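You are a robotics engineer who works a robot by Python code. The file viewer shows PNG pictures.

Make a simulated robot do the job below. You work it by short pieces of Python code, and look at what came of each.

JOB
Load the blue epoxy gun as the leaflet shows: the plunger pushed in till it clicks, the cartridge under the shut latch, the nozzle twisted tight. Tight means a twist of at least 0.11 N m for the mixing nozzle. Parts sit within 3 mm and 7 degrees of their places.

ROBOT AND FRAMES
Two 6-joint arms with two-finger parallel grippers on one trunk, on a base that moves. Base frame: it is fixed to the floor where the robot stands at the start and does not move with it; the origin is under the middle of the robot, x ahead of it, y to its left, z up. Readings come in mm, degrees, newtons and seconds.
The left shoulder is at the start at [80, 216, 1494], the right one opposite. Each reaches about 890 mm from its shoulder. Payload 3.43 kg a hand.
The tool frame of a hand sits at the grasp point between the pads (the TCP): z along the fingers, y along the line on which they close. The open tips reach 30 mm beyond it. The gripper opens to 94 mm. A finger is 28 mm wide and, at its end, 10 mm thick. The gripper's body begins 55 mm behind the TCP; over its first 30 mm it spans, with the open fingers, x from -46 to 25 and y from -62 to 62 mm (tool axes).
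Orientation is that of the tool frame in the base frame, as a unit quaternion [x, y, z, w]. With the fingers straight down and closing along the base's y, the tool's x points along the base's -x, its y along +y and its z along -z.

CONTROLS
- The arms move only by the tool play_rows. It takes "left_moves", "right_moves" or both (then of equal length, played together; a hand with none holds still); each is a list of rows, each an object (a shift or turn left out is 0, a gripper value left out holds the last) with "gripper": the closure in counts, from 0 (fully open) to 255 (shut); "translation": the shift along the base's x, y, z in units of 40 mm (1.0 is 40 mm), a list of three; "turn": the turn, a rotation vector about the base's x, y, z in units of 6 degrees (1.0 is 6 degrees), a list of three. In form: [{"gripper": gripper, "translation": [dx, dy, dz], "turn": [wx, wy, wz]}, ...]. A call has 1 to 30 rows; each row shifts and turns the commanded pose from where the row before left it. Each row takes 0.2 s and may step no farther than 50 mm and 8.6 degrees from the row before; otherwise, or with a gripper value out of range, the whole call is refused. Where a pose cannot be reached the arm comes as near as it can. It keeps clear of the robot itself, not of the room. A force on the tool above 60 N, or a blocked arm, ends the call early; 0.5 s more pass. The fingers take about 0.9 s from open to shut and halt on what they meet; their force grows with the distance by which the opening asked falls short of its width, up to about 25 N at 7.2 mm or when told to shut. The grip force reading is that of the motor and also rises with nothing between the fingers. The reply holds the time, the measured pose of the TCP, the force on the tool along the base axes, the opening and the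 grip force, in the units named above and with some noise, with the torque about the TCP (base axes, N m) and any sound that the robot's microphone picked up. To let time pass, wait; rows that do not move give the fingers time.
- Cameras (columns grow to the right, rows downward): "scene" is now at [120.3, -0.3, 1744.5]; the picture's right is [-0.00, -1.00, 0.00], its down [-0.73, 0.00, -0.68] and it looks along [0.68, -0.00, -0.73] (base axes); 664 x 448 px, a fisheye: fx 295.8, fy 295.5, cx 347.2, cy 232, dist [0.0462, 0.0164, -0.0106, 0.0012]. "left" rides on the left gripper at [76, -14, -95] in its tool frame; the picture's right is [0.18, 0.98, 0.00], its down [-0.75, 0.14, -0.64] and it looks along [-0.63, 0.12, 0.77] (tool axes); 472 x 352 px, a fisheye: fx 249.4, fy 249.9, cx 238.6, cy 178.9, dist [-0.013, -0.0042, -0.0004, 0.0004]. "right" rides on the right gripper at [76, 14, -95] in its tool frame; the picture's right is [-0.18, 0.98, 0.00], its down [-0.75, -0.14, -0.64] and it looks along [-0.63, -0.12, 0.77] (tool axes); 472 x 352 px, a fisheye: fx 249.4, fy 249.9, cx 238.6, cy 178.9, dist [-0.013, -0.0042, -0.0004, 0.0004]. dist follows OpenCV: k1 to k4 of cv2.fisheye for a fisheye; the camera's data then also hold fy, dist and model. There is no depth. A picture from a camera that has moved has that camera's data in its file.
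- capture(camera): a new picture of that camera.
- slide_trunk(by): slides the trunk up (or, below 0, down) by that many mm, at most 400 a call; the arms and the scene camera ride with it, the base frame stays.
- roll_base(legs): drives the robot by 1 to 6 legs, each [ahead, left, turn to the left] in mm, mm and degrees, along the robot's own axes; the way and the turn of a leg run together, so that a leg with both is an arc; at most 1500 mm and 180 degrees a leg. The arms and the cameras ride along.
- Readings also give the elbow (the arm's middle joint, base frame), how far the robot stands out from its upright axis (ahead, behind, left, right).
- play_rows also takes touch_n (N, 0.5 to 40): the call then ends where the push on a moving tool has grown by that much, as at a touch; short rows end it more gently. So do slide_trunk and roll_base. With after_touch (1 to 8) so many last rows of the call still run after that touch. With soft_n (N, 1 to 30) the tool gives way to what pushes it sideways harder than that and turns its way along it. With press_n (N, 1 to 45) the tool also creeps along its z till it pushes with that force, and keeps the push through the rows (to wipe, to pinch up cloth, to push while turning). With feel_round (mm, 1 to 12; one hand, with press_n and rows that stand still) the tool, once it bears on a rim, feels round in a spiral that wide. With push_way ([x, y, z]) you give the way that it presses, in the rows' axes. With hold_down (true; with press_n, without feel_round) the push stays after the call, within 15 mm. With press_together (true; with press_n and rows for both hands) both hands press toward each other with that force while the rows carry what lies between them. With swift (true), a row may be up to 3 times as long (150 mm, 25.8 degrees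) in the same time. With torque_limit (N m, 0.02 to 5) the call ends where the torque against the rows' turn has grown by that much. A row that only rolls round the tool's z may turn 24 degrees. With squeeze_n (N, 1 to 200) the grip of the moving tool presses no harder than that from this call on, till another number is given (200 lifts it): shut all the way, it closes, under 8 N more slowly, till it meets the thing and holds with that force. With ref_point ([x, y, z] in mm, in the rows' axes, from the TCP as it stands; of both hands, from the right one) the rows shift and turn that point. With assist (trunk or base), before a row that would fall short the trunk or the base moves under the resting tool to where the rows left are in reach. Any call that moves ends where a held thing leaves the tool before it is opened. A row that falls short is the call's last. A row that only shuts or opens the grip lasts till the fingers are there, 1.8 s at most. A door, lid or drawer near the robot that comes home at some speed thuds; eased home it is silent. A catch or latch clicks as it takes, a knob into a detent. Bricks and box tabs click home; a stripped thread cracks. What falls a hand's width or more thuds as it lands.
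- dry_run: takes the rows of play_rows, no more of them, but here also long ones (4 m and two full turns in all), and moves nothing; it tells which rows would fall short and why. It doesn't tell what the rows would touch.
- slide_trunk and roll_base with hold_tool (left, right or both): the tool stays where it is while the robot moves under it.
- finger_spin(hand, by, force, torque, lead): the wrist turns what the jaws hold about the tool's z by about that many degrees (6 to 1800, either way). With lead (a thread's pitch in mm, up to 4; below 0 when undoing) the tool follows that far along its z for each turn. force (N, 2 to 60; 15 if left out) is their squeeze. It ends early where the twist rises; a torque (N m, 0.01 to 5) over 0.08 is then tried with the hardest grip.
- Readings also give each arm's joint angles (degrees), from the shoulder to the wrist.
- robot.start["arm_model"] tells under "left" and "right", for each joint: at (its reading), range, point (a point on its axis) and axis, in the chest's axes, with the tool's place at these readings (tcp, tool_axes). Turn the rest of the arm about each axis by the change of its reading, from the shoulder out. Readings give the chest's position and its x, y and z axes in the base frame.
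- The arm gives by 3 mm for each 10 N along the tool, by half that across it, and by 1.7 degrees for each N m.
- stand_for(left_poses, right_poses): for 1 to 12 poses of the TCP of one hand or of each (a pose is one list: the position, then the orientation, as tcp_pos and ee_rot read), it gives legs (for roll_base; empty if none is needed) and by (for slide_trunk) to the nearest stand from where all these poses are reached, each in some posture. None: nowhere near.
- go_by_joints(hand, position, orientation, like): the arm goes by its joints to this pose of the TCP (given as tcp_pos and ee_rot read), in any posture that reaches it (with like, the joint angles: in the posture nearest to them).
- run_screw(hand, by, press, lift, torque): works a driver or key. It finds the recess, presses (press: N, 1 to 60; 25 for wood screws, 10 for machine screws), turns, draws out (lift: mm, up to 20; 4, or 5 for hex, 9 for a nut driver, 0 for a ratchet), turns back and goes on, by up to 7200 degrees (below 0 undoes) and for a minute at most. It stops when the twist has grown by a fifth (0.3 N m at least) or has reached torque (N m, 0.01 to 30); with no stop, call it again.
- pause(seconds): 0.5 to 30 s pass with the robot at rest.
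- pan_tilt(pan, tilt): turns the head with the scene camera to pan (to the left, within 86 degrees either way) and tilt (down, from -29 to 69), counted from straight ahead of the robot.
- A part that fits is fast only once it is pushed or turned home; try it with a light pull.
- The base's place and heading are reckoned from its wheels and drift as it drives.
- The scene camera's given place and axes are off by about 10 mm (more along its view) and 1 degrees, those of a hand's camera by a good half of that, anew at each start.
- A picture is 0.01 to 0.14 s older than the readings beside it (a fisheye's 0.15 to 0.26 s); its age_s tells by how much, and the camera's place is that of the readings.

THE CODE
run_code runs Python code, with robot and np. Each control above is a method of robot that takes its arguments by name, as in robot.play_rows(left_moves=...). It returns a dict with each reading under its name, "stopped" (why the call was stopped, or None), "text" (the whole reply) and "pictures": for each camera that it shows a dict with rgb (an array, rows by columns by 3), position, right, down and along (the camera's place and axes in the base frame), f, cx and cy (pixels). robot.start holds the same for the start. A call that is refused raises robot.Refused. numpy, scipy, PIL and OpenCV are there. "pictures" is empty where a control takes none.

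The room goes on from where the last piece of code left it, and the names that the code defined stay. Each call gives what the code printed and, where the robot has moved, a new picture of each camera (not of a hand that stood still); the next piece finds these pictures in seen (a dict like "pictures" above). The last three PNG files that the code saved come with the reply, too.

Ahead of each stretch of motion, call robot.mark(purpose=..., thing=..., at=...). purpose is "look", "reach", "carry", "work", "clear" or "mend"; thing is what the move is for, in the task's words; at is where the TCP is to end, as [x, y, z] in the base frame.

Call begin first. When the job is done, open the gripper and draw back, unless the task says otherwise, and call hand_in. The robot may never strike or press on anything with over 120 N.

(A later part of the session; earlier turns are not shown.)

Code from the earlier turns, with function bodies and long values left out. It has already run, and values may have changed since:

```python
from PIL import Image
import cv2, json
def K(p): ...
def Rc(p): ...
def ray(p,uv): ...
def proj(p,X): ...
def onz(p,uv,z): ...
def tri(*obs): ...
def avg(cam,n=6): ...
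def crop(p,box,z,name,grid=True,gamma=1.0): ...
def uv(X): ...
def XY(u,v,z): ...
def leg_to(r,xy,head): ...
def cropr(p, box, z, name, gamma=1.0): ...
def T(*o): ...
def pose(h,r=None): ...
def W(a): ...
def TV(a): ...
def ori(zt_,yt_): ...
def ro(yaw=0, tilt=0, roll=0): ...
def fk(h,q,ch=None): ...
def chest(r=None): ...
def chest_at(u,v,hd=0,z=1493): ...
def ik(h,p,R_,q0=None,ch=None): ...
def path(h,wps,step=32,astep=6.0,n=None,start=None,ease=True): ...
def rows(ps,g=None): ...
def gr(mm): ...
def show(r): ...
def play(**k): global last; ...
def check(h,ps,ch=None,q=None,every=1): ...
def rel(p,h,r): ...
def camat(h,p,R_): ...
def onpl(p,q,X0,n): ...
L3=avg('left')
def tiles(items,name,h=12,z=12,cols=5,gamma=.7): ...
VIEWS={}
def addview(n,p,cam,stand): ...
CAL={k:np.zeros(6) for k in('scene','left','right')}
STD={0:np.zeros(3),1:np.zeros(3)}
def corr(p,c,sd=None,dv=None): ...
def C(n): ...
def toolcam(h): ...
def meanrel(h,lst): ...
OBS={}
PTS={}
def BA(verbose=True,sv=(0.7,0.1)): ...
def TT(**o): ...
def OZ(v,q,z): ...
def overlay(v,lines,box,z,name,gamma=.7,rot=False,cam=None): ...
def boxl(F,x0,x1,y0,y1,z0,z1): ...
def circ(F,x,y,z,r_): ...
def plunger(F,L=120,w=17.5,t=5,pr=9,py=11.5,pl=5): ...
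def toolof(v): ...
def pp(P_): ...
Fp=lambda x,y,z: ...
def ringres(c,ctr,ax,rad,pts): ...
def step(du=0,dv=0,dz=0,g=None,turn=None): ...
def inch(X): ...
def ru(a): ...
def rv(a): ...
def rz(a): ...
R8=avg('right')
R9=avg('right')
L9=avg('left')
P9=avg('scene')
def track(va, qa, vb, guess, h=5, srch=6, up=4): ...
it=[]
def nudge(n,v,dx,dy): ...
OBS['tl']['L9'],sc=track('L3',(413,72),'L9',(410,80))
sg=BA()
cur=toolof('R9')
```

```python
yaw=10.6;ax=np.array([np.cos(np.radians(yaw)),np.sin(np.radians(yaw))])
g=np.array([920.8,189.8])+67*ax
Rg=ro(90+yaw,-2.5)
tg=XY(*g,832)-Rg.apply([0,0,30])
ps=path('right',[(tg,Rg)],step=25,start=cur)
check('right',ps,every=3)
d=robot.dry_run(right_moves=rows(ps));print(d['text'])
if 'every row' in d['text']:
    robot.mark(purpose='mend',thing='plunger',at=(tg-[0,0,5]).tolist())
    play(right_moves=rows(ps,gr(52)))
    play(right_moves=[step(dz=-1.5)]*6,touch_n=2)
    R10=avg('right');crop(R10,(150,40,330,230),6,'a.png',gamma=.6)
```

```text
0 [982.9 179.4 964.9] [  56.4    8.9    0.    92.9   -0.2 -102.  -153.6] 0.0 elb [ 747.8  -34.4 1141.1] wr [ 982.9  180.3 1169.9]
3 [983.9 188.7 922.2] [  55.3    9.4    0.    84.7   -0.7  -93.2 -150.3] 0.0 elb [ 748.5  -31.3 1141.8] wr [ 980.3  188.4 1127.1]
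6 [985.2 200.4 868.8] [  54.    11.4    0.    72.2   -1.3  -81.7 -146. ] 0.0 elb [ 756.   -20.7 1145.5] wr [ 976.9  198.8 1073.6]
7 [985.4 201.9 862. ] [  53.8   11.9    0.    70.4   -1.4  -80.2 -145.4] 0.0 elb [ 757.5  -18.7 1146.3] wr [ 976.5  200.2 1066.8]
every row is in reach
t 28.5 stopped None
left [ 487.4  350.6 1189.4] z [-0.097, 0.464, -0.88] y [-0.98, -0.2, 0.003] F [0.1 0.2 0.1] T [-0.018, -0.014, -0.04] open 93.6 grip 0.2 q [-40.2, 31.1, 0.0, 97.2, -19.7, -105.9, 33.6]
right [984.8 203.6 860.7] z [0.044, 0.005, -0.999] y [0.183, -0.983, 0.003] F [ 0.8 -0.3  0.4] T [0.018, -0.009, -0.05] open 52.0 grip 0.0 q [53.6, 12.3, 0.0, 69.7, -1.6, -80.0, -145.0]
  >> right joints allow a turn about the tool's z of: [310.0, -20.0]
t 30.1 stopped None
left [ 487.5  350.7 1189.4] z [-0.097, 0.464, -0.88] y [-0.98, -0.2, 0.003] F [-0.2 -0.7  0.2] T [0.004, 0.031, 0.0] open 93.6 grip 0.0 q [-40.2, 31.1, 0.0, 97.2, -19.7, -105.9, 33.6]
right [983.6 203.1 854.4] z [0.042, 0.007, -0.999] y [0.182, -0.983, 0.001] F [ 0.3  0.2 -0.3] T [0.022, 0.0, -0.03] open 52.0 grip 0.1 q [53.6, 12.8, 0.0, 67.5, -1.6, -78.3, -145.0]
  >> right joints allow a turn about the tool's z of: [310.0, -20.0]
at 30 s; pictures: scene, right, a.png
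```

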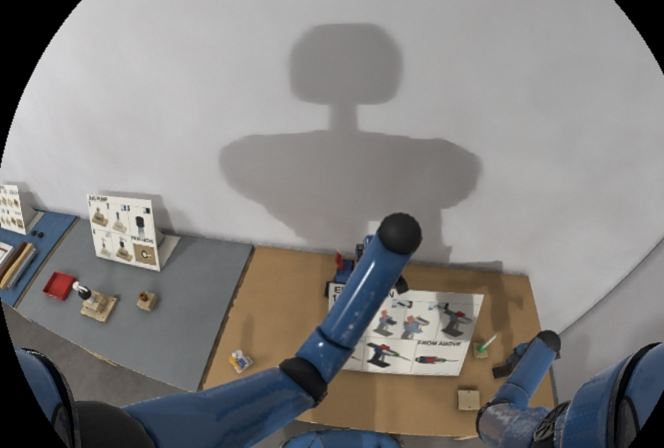

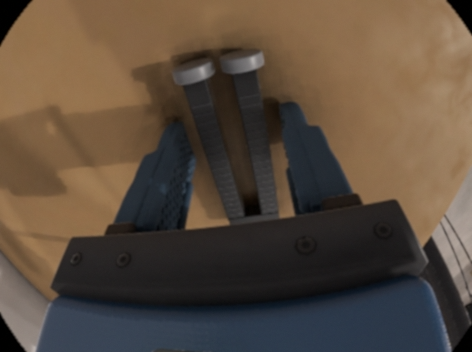

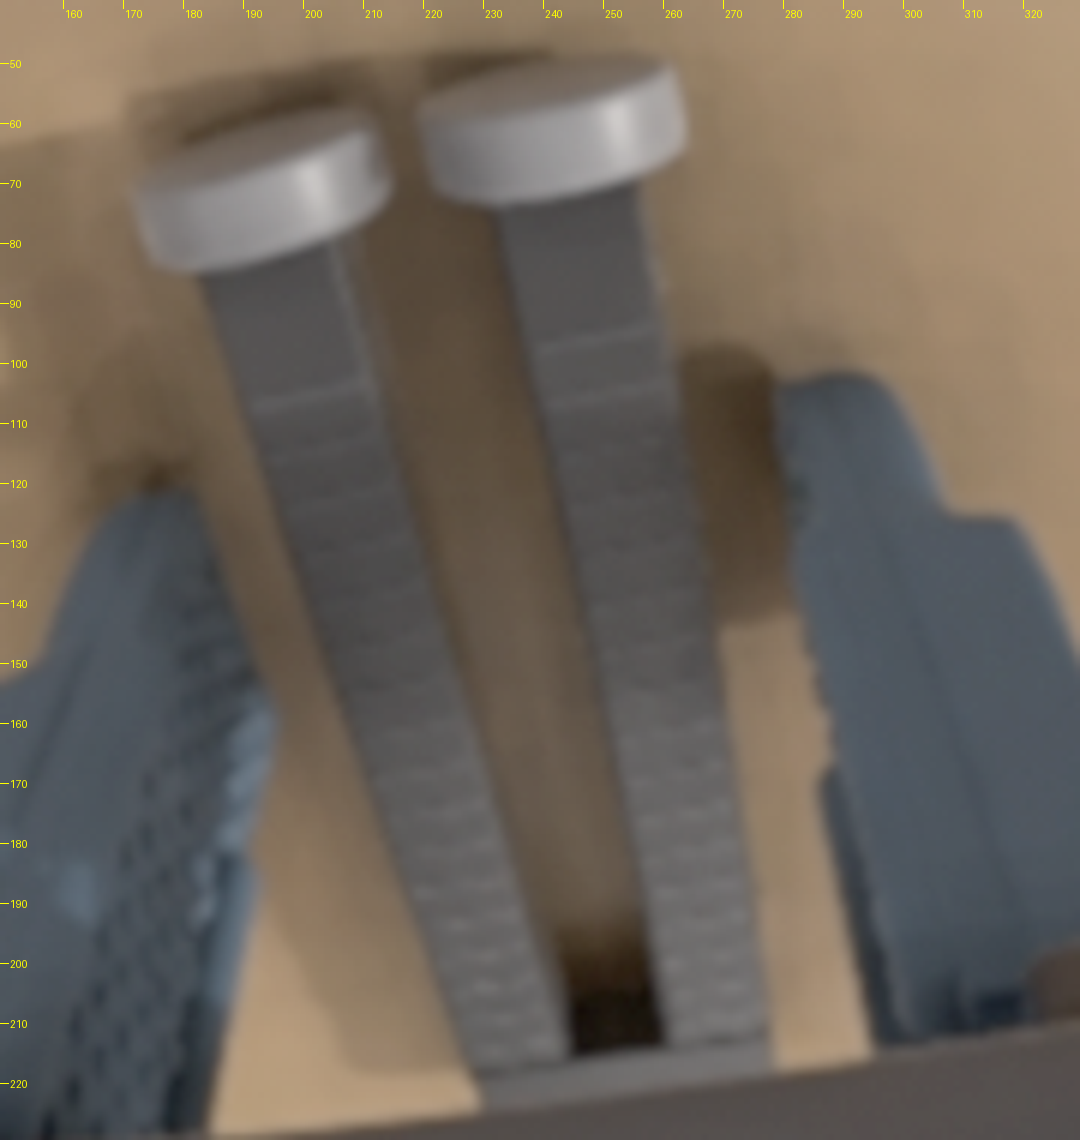

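```python
addview('R10',R10,'right',2);pp(toolof('R10'))
print([OZ('R10',q,836.7) for q in[(193.5,71.5),(241.5,61)]])
play(right_moves=[step(dz=-1.2)]*6,touch_n=2)
R11=avg('right');addview('R11',R11,'right',2);pp(toolof('R11'));crop(R11,(150,40,330,230),6,'a.png',gamma=.6)
```

```text
[985.5 204.1 852.5] x [0.982, 0.183, 0.041] y [0.183, -0.983, 0.003] z [0.041, 0.005, -0.999]
[array([1026.6,  222.1,  836.7]), array([1030.9,  200. ,  836.7])]
t 31.5 stopped stopped in row 5 (right hand): the force on the tool changed by as much as was asked; the commanded pose now lies on the row's line, as far along as the tool got
left [ 487.5  350.6 1189.4] z [-0.097, 0.464, -0.88] y [-0.98, -0.2, 0.003] F [-0.2  0.5  0.2] T [0.04, -0.009, -0.01] open 93.6 grip 0.1 q [-40.2, 31.1, 0.0, 97.2, -19.7, -105.9, 33.6]
right [983.9 202.3 850.5] z [0.041, 0.009, -0.999] y [0.183, -0.983, -0.001] F [-0.4  0.6  0.4] T [0.067, 0.023, -0.01] open 52.0 grip 0.0 q [53.5, 12.8, 0.0, 67.0, -1.5, -77.9, -144.9]
  >> right joints allow a turn about the tool's z of: [310.0, -20.0]
  >> stopped in row 5 (right hand): the force on the tool changed by as much as was asked; the commanded pose now lies on the row's line, as far along as the tool got
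[984.1 203.7 850.3] x [0.982, 0.184, 0.04] y [0.184, -0.983, 0.003] z [0.04, 0.004, -0.999]
at 32 s; pictures: scene, a.png
```

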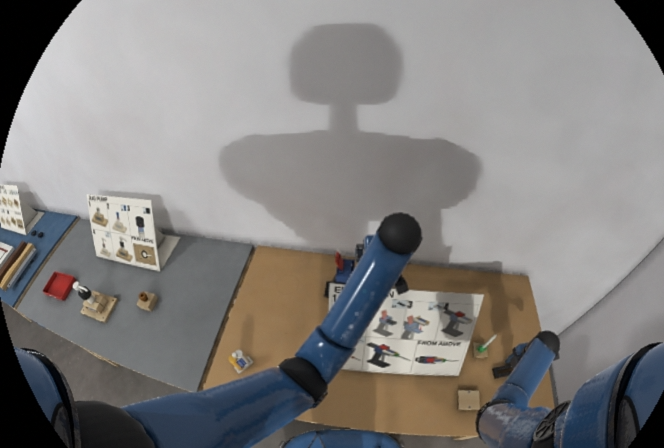

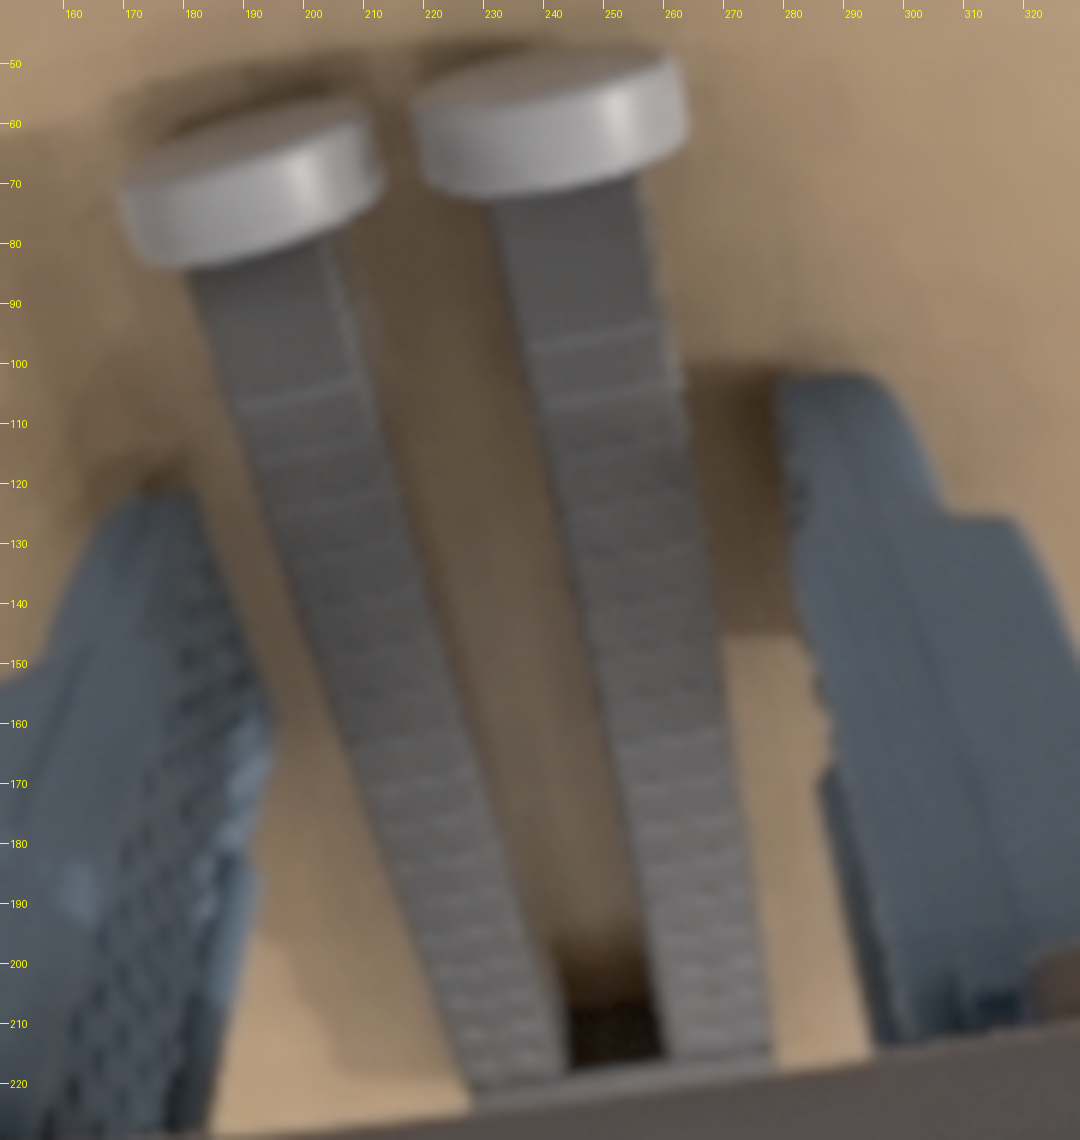

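```python
robot.mark(purpose='mend',thing='plunger',at=(pose('right')[0]+[0,0,20]).tolist())
play(right_moves=[step(0,-.8,.4,g=gr(42)),step(g=255),step()])
R12=avg('right',4)
play(right_moves=[step(dz=4),step(dz=8),step(dz=8),step(dz=4)])
R13=avg('right',4)
im=Image.new('RGB',(1260,1140))
for i,p in enumerate((R12,R13)):
    crop(p,(165,35,290,235),5,'t.png',gamma=.6);im.paste(Image.open('t.png'),(630*i,0))
im.save('a.png')
```

```text
t 33.1 stopped None
left [ 487.5  350.6 1189.4] z [-0.097, 0.464, -0.88] y [-0.98, -0.2, 0.003] F [ 0.7 -0.4 -0.4] T [-0.013, -0.005, -0.01] open 93.6 grip 0.1 q [-40.2, 31.1, 0.0, 97.2, -19.7, -105.9, 33.6]
right [984.5 201.6 852.8] z [0.041, 0.009, -0.999] y [0.183, -0.983, -0.001] F [ 0.2 -0.3  0.5] T [-0.036, -0.005, 0.01] open 35.1 grip 24.7 q [53.6, 12.7, 0.0, 67.2, -1.5, -78.0, -145.1]
  >> right joints allow a turn about the tool's z of: [310.0, -20.0]
t 34.2 stopped None
left [ 487.6  350.9 1189.4] z [-0.097, 0.464, -0.88] y [-0.98, -0.2, 0.003] F [ 0.1 -0.8 -0.3] T [-0.04, 0.009, -0.02] open 93.6 grip 0.0 q [-40.2, 31.1, 0.0, 97.2, -19.7, -105.9, 33.6]
right [983.2 202.6 875.5] z [0.041, 0.009, -0.999] y [0.183, -0.983, -0.001] F [ 0.8  0.4 -0.1] T [-0.009, -0.018, 0.03] open 35.1 grip 24.4 q [53.5, 11.5, 0.0, 73.3, -1.5, -82.9, -145.1]
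  >> right joints allow a turn about the tool's z of: [310.0, -20.0]
at 34 s; pictures: scene, right, t.png, a.png
```

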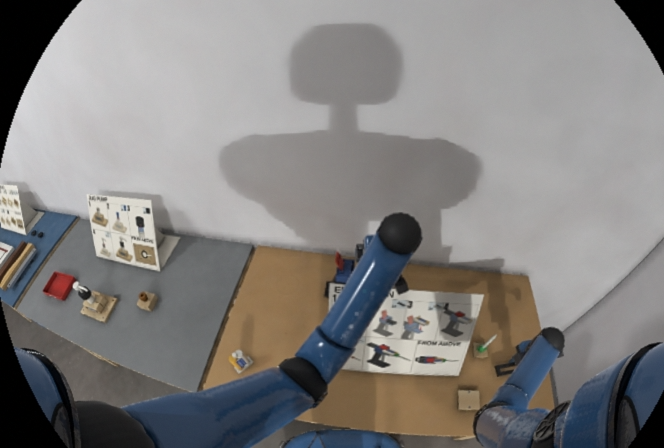

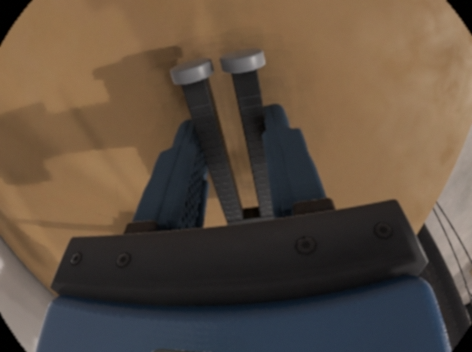

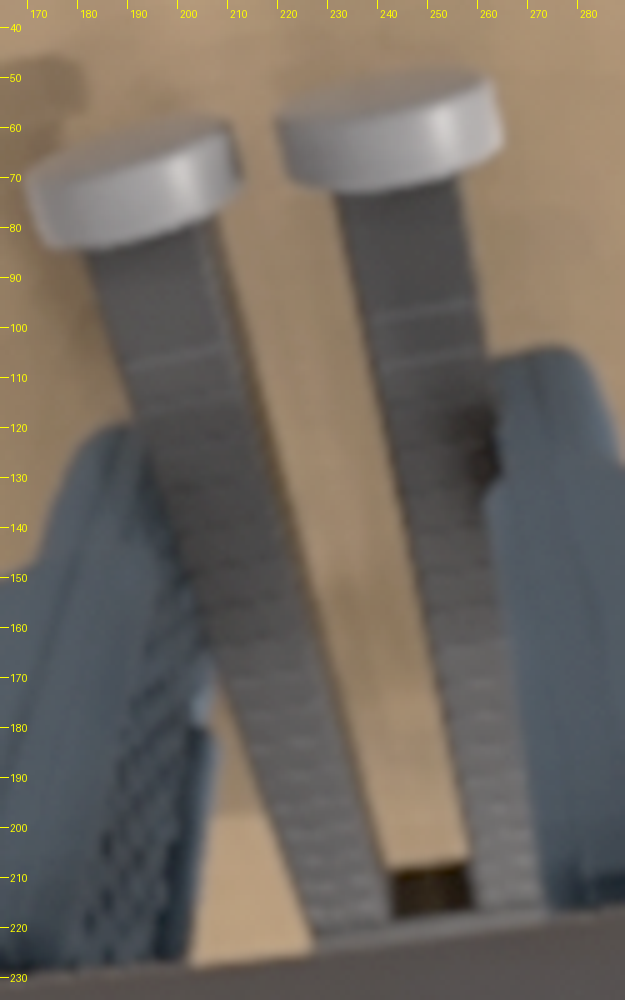

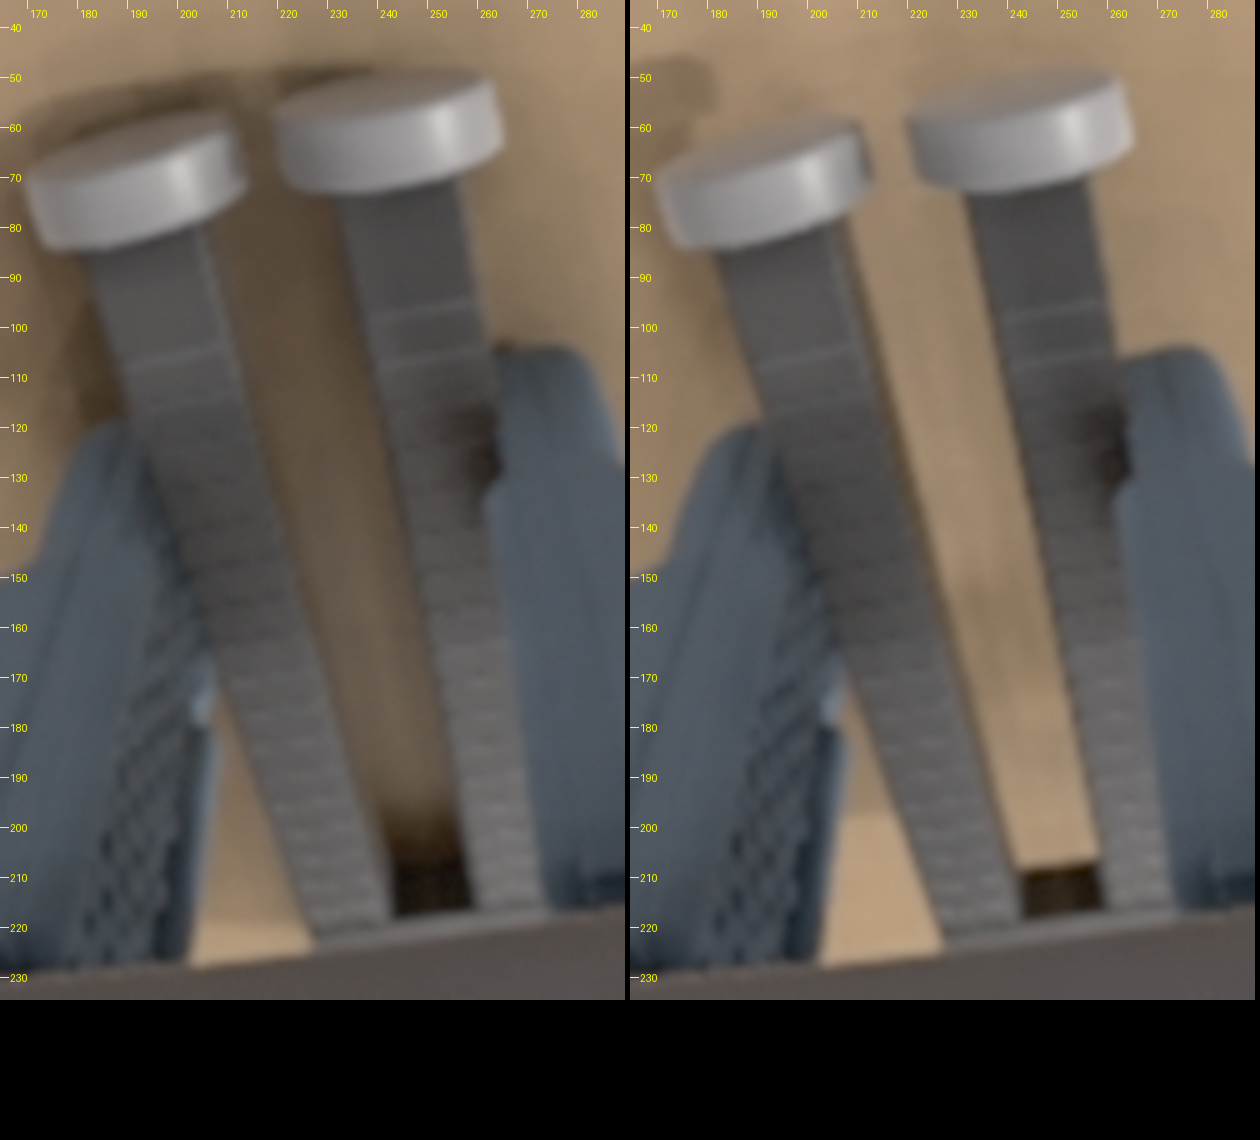

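```python
OBS['q_pf']={'R9':(191.4,32.3),'R8':(198.7,26),'R10':(193.2,71),'R11':(191.5,70)}
OBS['q_pn']={'R9':(218.3,28.5),'R8':(229.5,21.3),'R10':(241.7,61),'R11':(241.2,59.7)}
OBS['q_in']={'R9':(224.8,127),'R8':(238.2,131.6),'R10':(260,214),'R11':(260.5,216.5)}
sg=BA(False);print({k:np.round(v,2).tolist() for k,v in CAL.items()})
for n in('q_pf','q_pn','q_in','q_f','q_n','br','pt_fr','plf'): print(n,uv(PTS[n]),sg[n])
pp(toolof('R11'))
def TC(h,p=None):
    c=corr(toolcam(h),CAL[h])
    if p is not None: c['rgb']=p['rgb']
    return c
tcR=TC('right',R13)
for z in(18,20,22,24):
    a=onz(tcR,(191.6,70.7),z);b=onz(tcR,(242.2,60.6),z);print(z,a,b,np.linalg.norm(a-b),onz(tcR,(242.5,218.3),z-5),onz(tcR,(259.5,216.7),z-5),onz(tcR,(241.7,208.7),z+5))
tl=XY(268,378,1060);Rl=ro(-55,25)
psl=path('left',[(XY(360,355,1185),ro(-20,27)),(XY(280,370,1120),ro(-46,25)),(tl,Rl)],n=24)
c=camat('left',tl,Rl);print(uv(c['position']),[proj(c,XY(*q)) for q in[(390,447,980),(330,447,830),(450,447,830),(600,450,840),(750,480,840),(520,447,963)]])
psr=path('right',[(XY(975,215,960),ro(99,-2)),(XY(925,335,1045),ro(93,0)),(XY(830,430,1050),ro(90,0)),(XY(660,448,1030),ro(90,0))],n=24)
check('left',psl,every=6);check('right',psr,every=3)
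print(max(np.linalg.norm(x['translation']) for x in rows(psr))*40)
print(robot.dry_run(left_moves=rows(psl),right_moves=rows(psr))['text'])
```

```text
{'scene': [0.99, 6.63, -4.89, -0.38, 1.26, -0.19], 'left': [-5.74, -1.42, 5.44, 0.19, 0.14, -0.2], 'right': [3.98, 4.62, 4.13, -0.41, -0.59, 0.14]}
q_pf [1025.4  223.3  830.1] [0.7 1.6 5.9]
q_pn [1029.5  199.6  828.9] [0.6 1.  5.5]
q_in [929.3 187.1 831.7] [0.9 1.5 2.2]
q_f [917.  207.4 836.3] [ 2.5  8.1 12.9]
q_n [921.8 173.1 833.5] [ 4.2  7.  13.2]
br [795.1 179.6 827.7] [0.8 1.  1.2]
pt_fr [858.5 130.4 835.4] [0.7 0.9 1.1]
plf [762.7 118.6 844.8] [0.8 1.  1. ]
[984.4 203.6 849.8] x [0.982, 0.184, 0.041] y [0.184, -0.983, 0.003] z [0.04, 0.004, -0.999]
18 [ 43.5 -11.1  18. ] [43.3 12.6 18. ] 23.67116655276811 [-54.4  -5.5  13. ] [-54.9   5.7  13. ] [-55.7  -6.3  23. ]
20 [ 43.1 -11.6  20. ] [42.8 12.5 20. ] 24.09086928008339 [-56.6  -6.   15. ] [-57.2   5.5  15. ] [-57.8  -6.7  25. ]
22 [ 42.6 -12.1  22. ] [42.3 12.5 22. ] 24.510572007398665 [-58.9  -6.4  17. ] [-59.5   5.3  17. ] [-59.9  -7.1  27. ]
24 [ 42.1 -12.6  24. ] [41.9 12.4 24. ] 24.930274734713944 [-61.2  -6.8  19. ] [-61.8   5.1  19. ] [-62.   -7.5  29. ]
[ 186.8  304.4 1115.3] [array([211.2, 161.6]), array([255.5,  52.4]), array([200.7,  92.9]), array([157.2, 134.2]), array([140.7, 162.5]), array([160.8, 177.9])]
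0 [ 487.6  350.9 1189.4] [ -40.1   30.9    0.    97.5  -19.7 -106.    33.5] 0.0 elb [ 366.4   23.5 1201.5] wr [ 507.5  255.7 1369.9]
6 [ 418.   352.1 1188.2] [ -29.4   25.6    0.   107.    -7.8 -105.7   12.1] 0.0 elb [ 319.9   14.8 1182.4] wr [ 410.9  257.3 1369.8]
12 [ 348.6  355.9 1182.9] [ -16.6   23.8    0.   109.1    7.2 -106.9  -11.8] 0.0 elb [ 277.6   15.6 1176.7] wr [ 312.4  271.  1365.9]
18 [ 288.   367.2 1135. ] [  -5.9   23.7    0.    99.7   18.  -104.1  -37.3] 0.0 elb [ 244.2   16.5 1176.4] wr [ 229.8  301.6 1320.3]
24 [ 268.  378. 1060.] [ -2.3  24.1   0.   84.8  21.9 -95.9 -56.7] 0.0 elb [ 232.5   17.9 1177.8] wr [ 197.   328.3 1245.8]
0 [983.2 202.6 875.5] [  53.6   11.1    0.    73.9   -1.3  -83.  -145.2] 0.0 elb [ 754.2  -21.4 1144.9] wr [ 974.7  200.8 1080.3]
3 [979.2 208.3 933.2] [  52.7   10.4    0.    85.3   -1.3  -93.9 -143.6] 0.0 elb [ 749.9  -23.5 1143.6] wr [ 971.5  206.9 1138. ]
6 [966.6 235.5 990.8] [  49.2   13.2    0.    91.8   -1.  -104.  -138. ] 0.0 elb [ 756.4   -6.2 1149. ] wr [ 961.3  234.7 1195.8]
9 [ 941.9  301.  1035.1] [  42.1   20.9    0.    88.8   -0.4 -109.4 -127.9] 0.0 elb [ 769.2   40.3 1168. ] wr [ 940.   300.7 1240.1]
12 [ 906.7  362.9 1047.1] [  35.1   27.4    0.    80.8   -0.  -108.1 -118.5] 0.0 elb [ 767.8   82.  1188.5] wr [ 906.6  362.8 1252.1]
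15 [ 852.   420.1 1049.8] [  27.3   33.     0.    71.8   -0.  -104.8 -109.1] 0.0 elb [ 751.7  119.9 1209.6] wr [ 851.9  420.  1254.8]
18 [ 789.4  437.9 1048.2] [  20.4   33.1    0.    71.3   -0.  -104.4 -101.6] 0.0 elb [ 725.5  127.6 1210.1] wr [ 789.3  437.9 1253.2]
21 [ 716.8  446.2 1039.4] [  12.7   32.6    0.    70.6   -0.  -103.2  -93.9] 0.0 elb [ 694.9  129.2 1208.1] wr [ 716.7  446.1 1244.4]
24 [ 660.  448. 1030.] [   6.8   32.6    0.    68.9   -0.  -101.5  -88. ] 0.0 elb [ 671.3  129.6 1208.1] wr [ 660.   447.9 1235. ]
28.384869673291195
every row is in reach
at 34 s; pictures: scene
```

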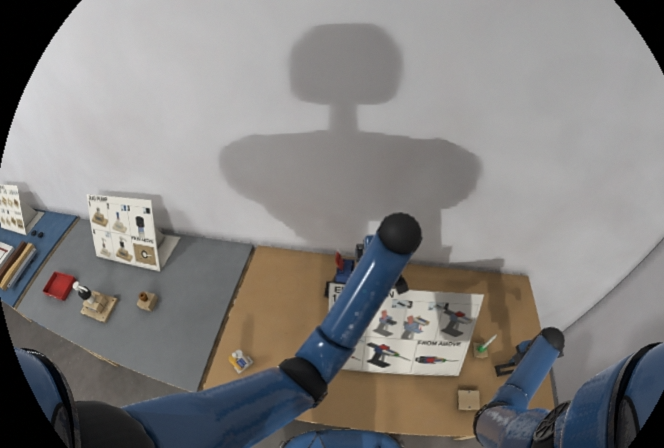

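```python
tl1=XY(300,372,1150);tr1=XY(740,445,1043)
psl=path('left',[(XY(375,358,1186),ro(-18,22)),(tl1,ro(-38,18))],n=22)
psr=path('right',[(XY(975,215,960),ro(99,-2)),(XY(925,335,1045),ro(93,0)),(XY(830,430,1050),ro(90,0)),(tr1,ro(90,0))],n=22)
check('left',psl,every=30)
d=robot.dry_run(left_moves=rows(psl),right_moves=rows(psr));print(d['text'])
if 'every row' in d['text']:
    robot.mark(purpose='carry',thing='plunger',at=tr1.tolist())
    play(left_moves=rows(psl),right_moves=rows(psr))
    L14=avg('left');R14=avg('right');P14=avg('scene')
    for n,p,c in(('R14',R14,'right'),('L14',L14,'left'),('P14',P14,'scene')): addview(n,p,c,2)
    cropr(L14,(60,0,330,190),5,'a.png',gamma=.75);crop(R14,(60,0,420,240),4,'b.png',gamma=.75)
```

```text
0 [ 487.6  350.9 1189.4] [ -40.1   30.9    0.    97.5  -19.7 -106.    33.5] 0.0 elb [ 366.4   23.5 1201.5] wr [ 507.5  255.7 1369.9]
22 [ 300.  372. 1150.] [  -9.7   28.3    0.    97.    11.5 -110.4  -31.7] 0.0 elb [ 256.5   41.5 1191.8] wr [ 261.   322.1 1345. ]
every row is in reach
t 39.0 stopped None
left [ 301.   370.4 1150.3] z [0.191, 0.246, -0.95] y [-0.787, 0.617, 0.001] F [-0.1  0.   0.4] T [-0.031, -0.018, 0.01] open 93.6 grip 0.1 q [-9.8, 28.2, 0.0, 97.1, 11.4, -110.3, -31.6]
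right [ 741.7  443.  1041.3] z [-0.001, -0.003, -1.0] y [0.004, -1.0, 0.003] F [ 0.4 -0.2 -0.9] T [0.0, -0.022, -0.02] open 35.1 grip 24.8 q [15.5, 32.8, 0.0, 70.6, 0.0, -103.6, -97.0]
  >> left joints allow a turn about the tool's z of: [140.0, -200.0]
  >> right joints allow a turn about the tool's z of: [260.0, -70.0]
at 39 s; pictures: scene, right, left, a.png, b.png
```

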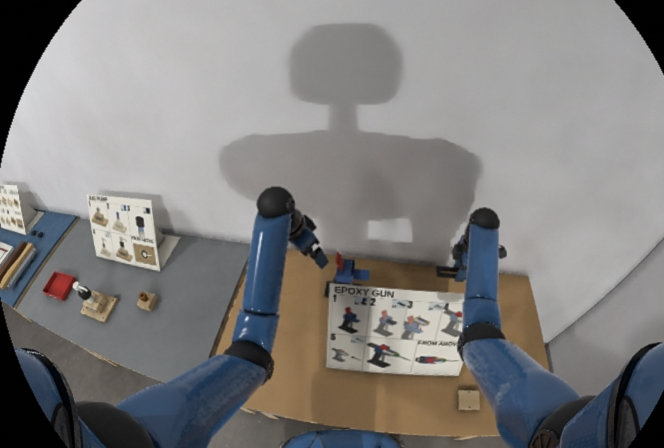

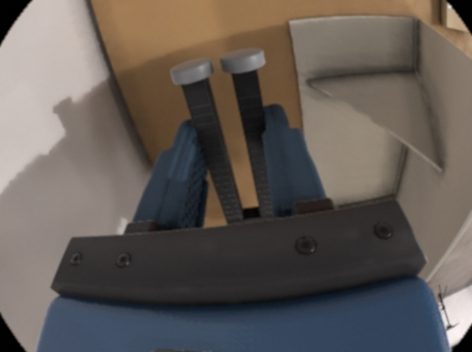

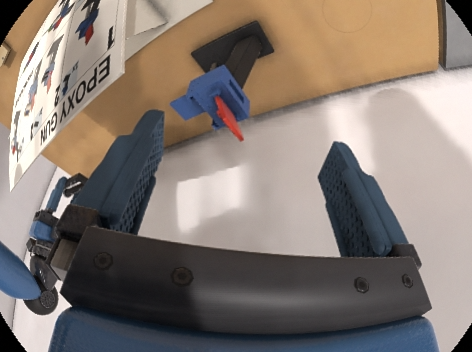

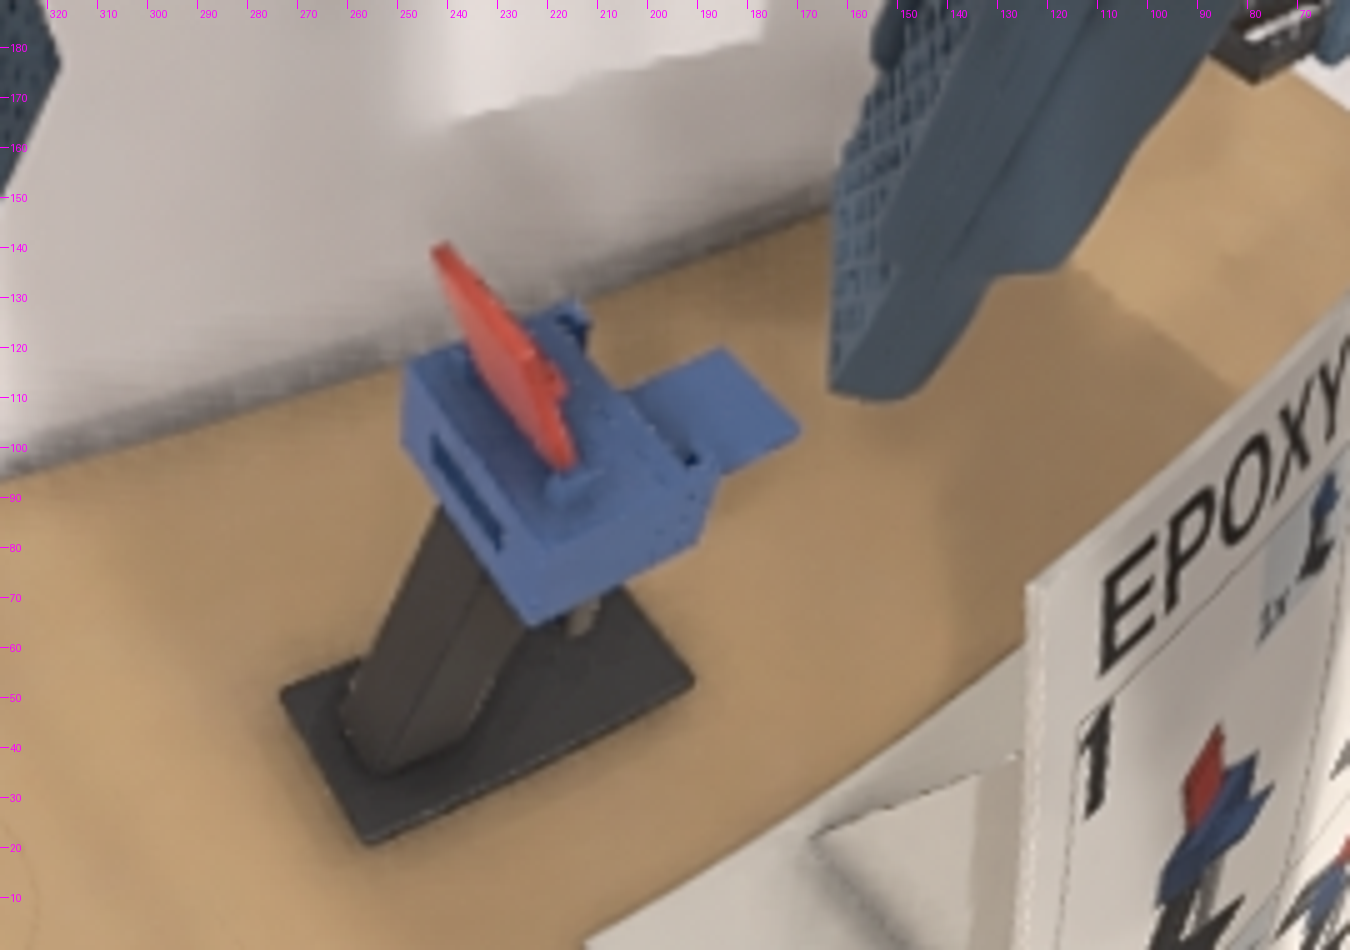

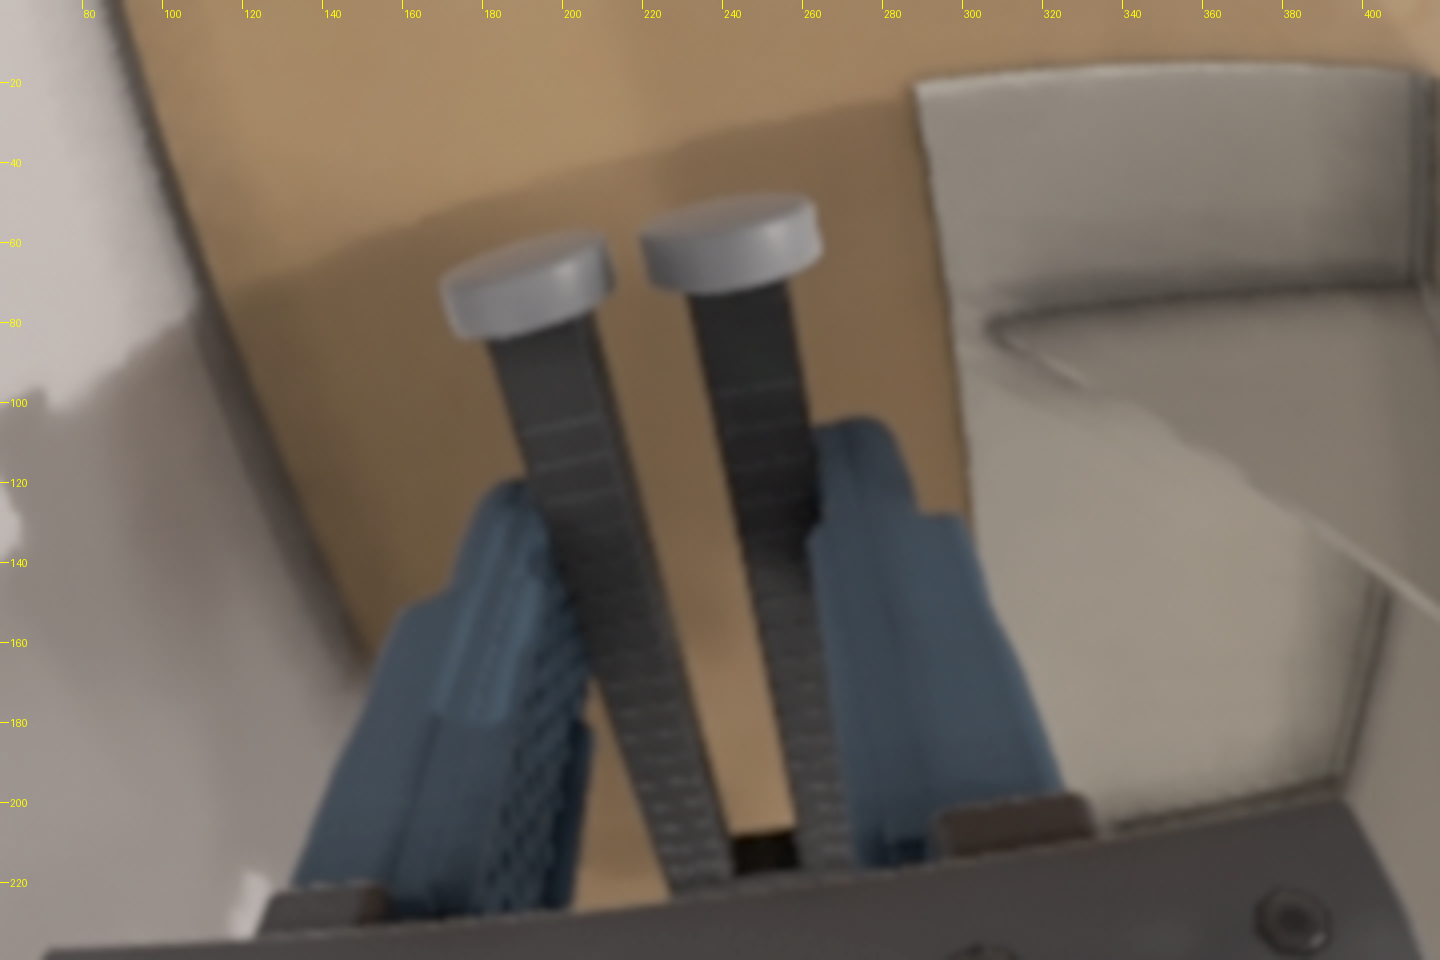

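```python
crop(L14,(160,55,260,150),14,'a.png',gamma=.7)
crop(L3,(232,15,337,120),13,'b.png',gamma=.55)
crop(L9,(232,20,337,125),13,'c.png',gamma=.55)
```

```text
at 39 s; pictures: a.png, b.png, c.png
```

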